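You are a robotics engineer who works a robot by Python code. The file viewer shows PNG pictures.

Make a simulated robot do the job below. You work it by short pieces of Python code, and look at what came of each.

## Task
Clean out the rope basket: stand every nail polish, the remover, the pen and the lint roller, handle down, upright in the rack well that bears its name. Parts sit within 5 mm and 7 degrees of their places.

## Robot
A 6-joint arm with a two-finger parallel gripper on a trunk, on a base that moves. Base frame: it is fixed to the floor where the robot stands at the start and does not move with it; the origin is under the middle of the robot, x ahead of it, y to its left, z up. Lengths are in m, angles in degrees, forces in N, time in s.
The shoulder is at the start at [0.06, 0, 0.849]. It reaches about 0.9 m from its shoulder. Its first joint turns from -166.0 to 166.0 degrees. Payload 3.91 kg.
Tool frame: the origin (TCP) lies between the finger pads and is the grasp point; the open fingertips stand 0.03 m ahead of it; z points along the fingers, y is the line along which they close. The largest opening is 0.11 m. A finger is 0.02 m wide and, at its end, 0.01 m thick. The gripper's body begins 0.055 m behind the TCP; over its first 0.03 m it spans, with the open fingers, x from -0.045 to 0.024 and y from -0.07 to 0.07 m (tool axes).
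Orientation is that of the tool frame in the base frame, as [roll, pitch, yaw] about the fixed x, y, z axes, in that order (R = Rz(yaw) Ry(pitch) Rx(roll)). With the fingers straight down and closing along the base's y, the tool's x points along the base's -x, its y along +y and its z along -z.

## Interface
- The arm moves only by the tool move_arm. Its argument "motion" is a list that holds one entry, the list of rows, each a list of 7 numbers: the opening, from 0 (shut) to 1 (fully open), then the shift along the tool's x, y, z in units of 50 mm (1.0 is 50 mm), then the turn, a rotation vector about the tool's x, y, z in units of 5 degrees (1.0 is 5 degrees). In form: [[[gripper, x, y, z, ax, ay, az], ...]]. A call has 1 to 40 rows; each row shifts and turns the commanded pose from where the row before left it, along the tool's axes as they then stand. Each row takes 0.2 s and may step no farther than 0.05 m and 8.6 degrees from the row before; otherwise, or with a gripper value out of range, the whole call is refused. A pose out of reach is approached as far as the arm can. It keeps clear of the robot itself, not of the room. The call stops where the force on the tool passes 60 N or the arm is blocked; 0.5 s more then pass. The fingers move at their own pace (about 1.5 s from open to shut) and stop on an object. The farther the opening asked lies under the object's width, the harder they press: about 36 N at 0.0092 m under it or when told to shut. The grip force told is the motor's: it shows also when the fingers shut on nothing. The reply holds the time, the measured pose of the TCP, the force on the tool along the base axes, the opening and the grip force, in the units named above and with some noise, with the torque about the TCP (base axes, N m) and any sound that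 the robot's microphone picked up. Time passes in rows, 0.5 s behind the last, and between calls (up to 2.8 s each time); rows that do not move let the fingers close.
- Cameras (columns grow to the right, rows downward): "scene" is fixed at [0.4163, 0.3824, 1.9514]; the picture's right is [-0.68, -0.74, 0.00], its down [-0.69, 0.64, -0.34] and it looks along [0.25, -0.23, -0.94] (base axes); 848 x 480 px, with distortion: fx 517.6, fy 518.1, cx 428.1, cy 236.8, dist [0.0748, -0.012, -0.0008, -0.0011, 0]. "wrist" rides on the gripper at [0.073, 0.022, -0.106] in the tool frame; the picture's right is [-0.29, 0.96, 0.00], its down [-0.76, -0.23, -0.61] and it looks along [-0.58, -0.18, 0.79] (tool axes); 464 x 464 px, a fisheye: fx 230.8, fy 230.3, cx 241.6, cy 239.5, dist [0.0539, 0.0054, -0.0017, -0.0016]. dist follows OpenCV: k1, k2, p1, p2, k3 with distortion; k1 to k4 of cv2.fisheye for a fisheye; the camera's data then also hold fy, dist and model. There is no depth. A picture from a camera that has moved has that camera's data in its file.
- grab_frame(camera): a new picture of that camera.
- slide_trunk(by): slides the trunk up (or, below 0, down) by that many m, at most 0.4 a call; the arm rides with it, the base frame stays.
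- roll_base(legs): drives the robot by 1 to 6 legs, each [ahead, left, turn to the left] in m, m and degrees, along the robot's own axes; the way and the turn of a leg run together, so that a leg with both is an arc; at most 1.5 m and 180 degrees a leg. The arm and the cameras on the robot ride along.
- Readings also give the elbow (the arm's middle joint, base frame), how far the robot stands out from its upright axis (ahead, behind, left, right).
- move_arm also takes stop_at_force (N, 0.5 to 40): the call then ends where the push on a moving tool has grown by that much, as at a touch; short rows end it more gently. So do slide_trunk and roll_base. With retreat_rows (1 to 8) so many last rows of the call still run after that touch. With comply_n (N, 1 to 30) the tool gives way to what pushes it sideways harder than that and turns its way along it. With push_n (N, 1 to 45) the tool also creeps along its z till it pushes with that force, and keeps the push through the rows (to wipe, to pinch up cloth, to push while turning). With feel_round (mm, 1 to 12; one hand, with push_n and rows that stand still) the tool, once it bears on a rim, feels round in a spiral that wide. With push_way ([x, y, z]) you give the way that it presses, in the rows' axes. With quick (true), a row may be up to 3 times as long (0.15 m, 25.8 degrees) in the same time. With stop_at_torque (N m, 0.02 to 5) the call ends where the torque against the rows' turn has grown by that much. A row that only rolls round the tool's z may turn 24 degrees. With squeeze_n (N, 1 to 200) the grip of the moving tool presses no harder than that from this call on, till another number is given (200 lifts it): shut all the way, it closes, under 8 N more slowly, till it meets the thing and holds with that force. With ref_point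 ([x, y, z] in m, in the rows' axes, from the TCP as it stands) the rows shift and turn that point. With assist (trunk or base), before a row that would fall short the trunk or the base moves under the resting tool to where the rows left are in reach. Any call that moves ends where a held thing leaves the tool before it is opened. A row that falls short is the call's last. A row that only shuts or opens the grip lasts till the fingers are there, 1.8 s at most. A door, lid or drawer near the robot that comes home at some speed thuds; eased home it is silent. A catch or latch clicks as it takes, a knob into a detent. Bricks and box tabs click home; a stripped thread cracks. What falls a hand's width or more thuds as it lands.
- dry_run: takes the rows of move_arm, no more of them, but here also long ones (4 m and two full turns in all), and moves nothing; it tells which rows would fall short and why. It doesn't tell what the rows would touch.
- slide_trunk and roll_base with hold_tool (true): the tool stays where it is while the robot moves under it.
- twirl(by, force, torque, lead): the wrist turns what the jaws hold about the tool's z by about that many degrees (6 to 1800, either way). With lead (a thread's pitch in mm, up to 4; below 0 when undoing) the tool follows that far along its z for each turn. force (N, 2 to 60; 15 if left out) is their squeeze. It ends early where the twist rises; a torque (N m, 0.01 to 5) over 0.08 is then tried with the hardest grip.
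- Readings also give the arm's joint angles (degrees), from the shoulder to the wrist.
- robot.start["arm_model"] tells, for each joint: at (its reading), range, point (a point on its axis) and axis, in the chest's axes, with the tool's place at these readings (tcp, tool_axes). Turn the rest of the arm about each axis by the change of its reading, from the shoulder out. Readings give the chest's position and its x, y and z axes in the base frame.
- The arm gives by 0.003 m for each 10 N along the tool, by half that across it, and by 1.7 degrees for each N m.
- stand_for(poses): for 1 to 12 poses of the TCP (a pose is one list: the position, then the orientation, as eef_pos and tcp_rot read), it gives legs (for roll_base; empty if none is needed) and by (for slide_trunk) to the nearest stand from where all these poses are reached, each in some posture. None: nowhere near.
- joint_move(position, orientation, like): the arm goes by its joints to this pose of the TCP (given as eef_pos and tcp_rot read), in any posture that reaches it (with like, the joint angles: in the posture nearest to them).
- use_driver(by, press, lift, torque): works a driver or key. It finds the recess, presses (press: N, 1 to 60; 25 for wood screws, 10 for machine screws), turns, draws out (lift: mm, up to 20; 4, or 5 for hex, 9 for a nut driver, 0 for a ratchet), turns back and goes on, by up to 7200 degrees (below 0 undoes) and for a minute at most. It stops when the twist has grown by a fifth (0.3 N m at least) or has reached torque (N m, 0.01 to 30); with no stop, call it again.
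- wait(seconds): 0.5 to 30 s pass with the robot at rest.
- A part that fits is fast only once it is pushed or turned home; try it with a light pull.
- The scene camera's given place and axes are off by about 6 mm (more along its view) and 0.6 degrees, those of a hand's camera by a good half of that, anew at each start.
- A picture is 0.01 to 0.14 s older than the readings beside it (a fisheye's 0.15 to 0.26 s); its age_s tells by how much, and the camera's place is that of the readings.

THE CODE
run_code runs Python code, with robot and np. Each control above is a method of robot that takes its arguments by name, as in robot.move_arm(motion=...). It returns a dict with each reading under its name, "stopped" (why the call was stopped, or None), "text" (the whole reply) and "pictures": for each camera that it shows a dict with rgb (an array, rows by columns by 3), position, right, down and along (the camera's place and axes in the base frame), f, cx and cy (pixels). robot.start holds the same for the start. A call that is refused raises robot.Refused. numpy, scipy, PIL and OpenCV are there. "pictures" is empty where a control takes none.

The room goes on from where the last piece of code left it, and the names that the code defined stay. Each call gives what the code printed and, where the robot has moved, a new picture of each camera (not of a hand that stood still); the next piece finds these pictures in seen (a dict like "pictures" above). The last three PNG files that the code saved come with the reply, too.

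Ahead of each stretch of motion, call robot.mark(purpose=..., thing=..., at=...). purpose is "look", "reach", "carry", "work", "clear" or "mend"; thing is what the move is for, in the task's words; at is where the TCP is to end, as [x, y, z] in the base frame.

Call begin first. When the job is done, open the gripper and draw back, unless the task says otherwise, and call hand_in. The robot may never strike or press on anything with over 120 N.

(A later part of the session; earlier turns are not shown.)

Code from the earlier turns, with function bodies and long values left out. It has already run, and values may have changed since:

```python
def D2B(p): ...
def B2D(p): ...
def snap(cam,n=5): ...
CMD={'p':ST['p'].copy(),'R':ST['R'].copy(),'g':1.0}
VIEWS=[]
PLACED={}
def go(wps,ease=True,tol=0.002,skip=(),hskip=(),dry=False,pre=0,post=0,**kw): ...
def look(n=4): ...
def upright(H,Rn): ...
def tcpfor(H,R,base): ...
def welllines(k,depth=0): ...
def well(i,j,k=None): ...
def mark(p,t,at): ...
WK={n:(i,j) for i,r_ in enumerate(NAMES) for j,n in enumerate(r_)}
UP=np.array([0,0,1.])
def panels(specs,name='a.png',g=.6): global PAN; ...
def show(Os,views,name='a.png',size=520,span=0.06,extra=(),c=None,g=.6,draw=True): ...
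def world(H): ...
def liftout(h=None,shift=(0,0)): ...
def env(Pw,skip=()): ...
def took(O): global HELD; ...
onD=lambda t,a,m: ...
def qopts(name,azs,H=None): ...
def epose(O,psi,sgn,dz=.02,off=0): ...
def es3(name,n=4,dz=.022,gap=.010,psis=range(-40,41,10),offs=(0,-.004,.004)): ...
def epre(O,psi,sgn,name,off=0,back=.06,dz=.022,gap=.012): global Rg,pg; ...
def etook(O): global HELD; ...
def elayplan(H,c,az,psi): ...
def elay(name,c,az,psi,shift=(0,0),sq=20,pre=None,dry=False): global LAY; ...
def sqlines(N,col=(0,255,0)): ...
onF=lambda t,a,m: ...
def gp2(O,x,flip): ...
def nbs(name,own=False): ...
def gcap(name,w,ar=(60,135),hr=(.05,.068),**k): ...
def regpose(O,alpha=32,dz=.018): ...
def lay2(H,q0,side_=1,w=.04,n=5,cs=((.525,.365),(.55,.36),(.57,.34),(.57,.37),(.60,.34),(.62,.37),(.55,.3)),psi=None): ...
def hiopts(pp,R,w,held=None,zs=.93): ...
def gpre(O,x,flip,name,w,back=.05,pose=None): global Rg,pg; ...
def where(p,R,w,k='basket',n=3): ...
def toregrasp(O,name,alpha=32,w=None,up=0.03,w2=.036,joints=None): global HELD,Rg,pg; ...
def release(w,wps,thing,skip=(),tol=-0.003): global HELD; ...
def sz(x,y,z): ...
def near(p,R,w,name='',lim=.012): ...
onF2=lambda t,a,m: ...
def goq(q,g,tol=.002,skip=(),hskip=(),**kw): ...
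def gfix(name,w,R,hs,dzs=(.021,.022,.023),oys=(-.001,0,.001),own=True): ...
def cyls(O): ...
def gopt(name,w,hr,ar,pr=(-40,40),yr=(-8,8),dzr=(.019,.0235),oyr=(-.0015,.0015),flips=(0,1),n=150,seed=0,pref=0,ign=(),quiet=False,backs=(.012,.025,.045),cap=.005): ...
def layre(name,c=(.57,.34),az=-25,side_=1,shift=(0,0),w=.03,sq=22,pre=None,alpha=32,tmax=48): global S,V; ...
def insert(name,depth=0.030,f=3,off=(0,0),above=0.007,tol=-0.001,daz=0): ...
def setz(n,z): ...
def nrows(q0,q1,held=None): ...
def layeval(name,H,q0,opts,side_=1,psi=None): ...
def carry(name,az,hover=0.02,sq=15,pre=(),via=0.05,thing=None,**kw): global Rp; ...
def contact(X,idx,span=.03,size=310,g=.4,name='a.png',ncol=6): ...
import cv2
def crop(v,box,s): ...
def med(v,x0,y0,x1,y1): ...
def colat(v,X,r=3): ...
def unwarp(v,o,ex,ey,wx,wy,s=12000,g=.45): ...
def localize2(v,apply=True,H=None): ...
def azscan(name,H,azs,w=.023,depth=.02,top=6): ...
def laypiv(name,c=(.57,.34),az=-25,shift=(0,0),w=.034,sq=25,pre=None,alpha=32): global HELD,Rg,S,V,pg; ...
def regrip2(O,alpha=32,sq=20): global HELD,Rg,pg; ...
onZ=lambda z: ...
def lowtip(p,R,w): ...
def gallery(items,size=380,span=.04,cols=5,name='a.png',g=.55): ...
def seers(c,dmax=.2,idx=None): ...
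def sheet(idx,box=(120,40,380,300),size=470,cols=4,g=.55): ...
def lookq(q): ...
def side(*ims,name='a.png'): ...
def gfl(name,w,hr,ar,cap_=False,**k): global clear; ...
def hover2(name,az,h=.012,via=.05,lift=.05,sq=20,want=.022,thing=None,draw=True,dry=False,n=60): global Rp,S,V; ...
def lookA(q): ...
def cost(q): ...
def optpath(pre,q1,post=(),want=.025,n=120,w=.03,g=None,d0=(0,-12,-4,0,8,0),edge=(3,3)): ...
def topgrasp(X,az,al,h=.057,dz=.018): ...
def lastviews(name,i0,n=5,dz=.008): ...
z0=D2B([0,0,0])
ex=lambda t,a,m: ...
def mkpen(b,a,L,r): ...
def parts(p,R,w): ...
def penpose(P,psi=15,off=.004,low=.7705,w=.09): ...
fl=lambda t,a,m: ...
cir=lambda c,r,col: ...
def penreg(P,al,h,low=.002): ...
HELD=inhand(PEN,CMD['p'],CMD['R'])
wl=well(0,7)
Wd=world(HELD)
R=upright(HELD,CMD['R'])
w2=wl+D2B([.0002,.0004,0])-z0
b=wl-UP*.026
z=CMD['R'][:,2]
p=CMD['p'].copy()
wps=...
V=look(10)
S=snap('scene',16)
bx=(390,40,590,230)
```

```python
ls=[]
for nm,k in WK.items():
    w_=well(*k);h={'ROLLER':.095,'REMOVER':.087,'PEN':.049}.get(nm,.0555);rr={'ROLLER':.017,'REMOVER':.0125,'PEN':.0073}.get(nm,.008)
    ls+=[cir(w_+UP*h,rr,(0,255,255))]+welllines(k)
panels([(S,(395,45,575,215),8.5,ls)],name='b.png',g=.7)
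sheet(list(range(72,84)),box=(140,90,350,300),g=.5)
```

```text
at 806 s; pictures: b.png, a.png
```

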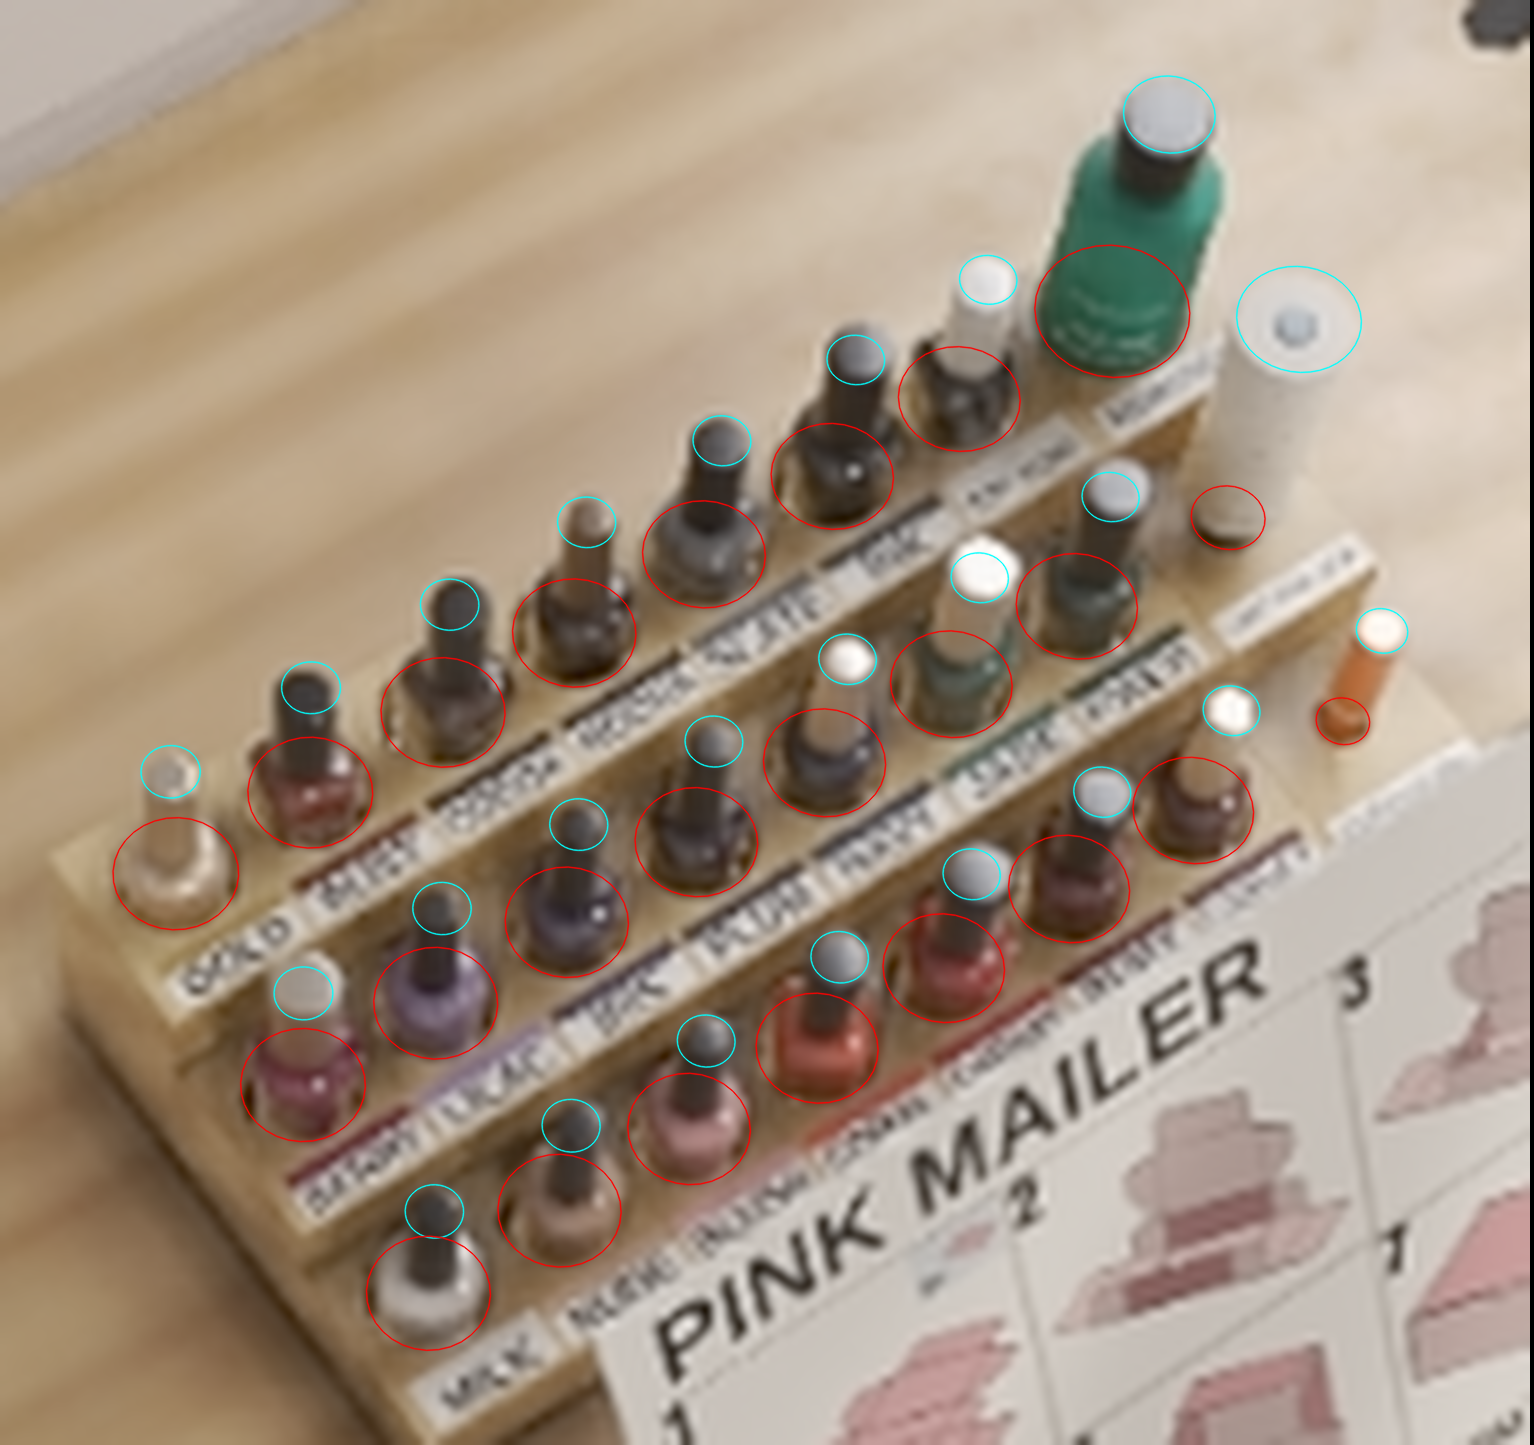

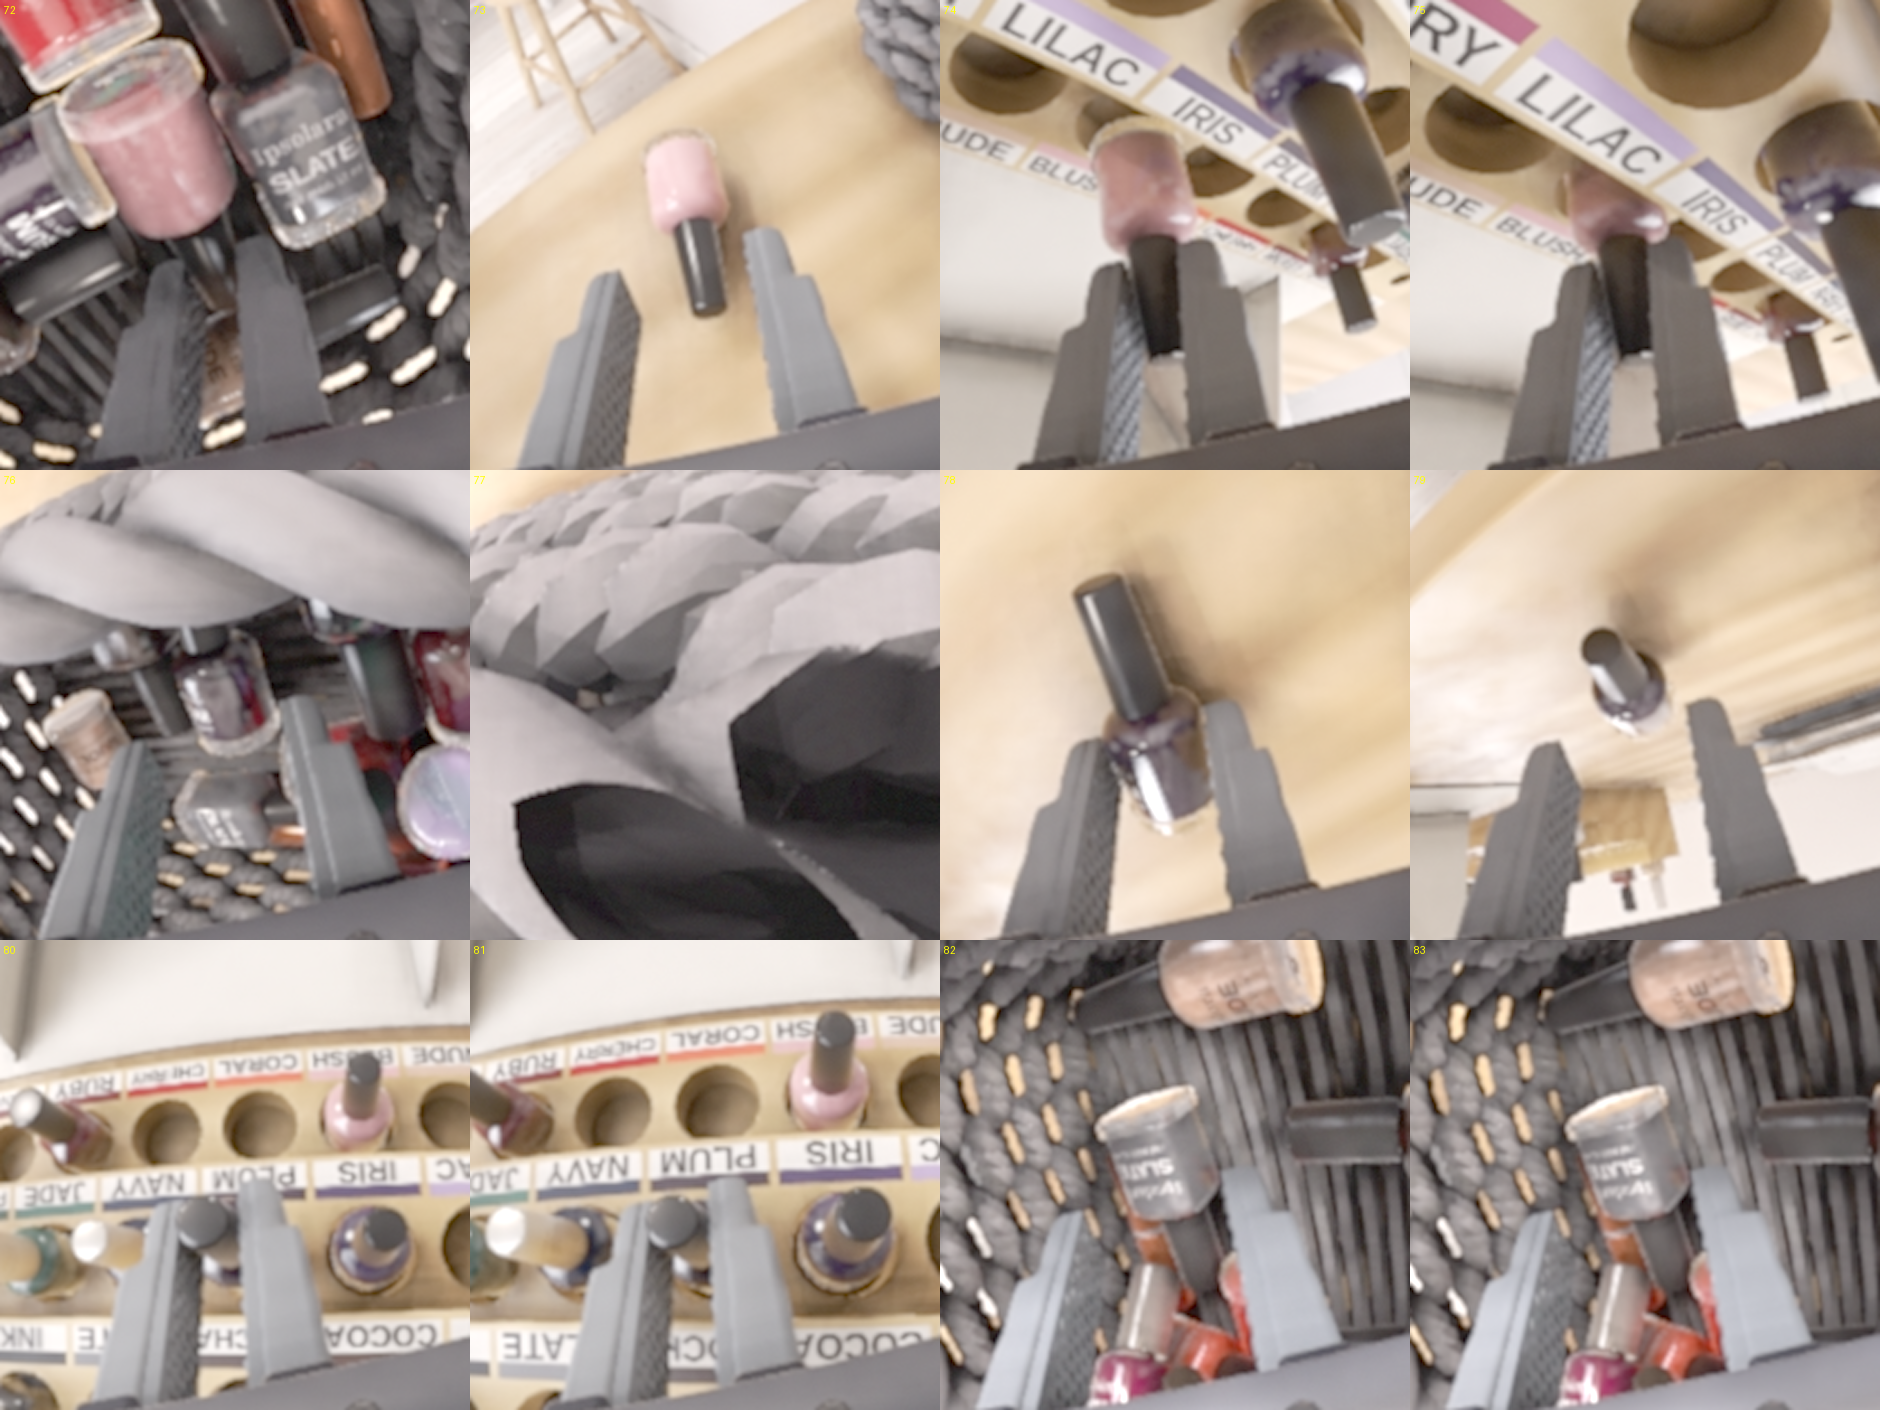

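```python
A0=np.asarray(robot.start['pictures']['scene']['rgb'],np.float32);A1=np.asarray(S['rgb'],np.float32)
g0,g1=[cv2.cvtColor(a.astype(np.float32),cv2.COLOR_RGB2GRAY) for a in (A0,A1)]
for nm,(x0,y0,x1,y1) in dict(basket_back=(235,295,330,335),basket_front=(262,405,335,437),sweater=(195,150,380,300),card=(450,195,560,295),rack=(398,140,450,222)).items():
    w_=cv2.createHanningWindow((x1-x0,y1-y0),cv2.CV_32F);s,_=cv2.phaseCorrelate(g0[y0:y1,x0:x1].copy(),g1[y0:y1,x0:x1].copy(),w_);print(nm,'shift mm',np.round(np.array(s)*2.3,1))
side(cv2.resize(A0[20:470,130:730],None,fx=1.5,fy=1.5).clip(0,255),cv2.resize(A1[20:470,130:730],None,fx=1.5,fy=1.5).clip(0,255))
```

```text
basket_back shift mm [-0.4  0. ]
basket_front shift mm [ 1.3 -2.3]
sweater shift mm [-0.1 -0. ]
card shift mm [ 0.  -0.1]
rack shift mm [-1.2 -0.9]
at 806 s; pictures: a.png
```

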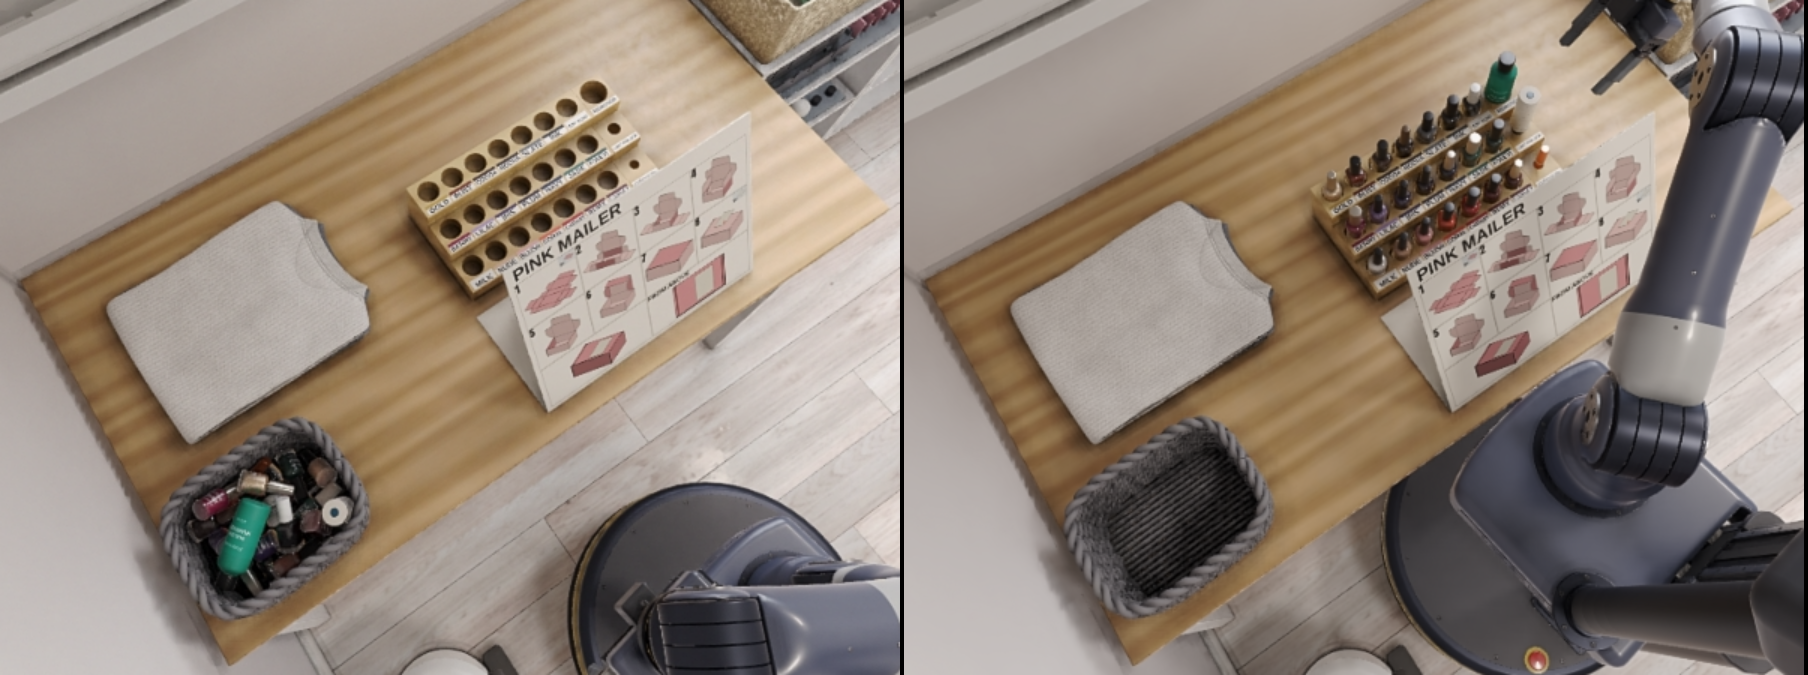

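Request:
hand_in()

```text
Handed in.
```

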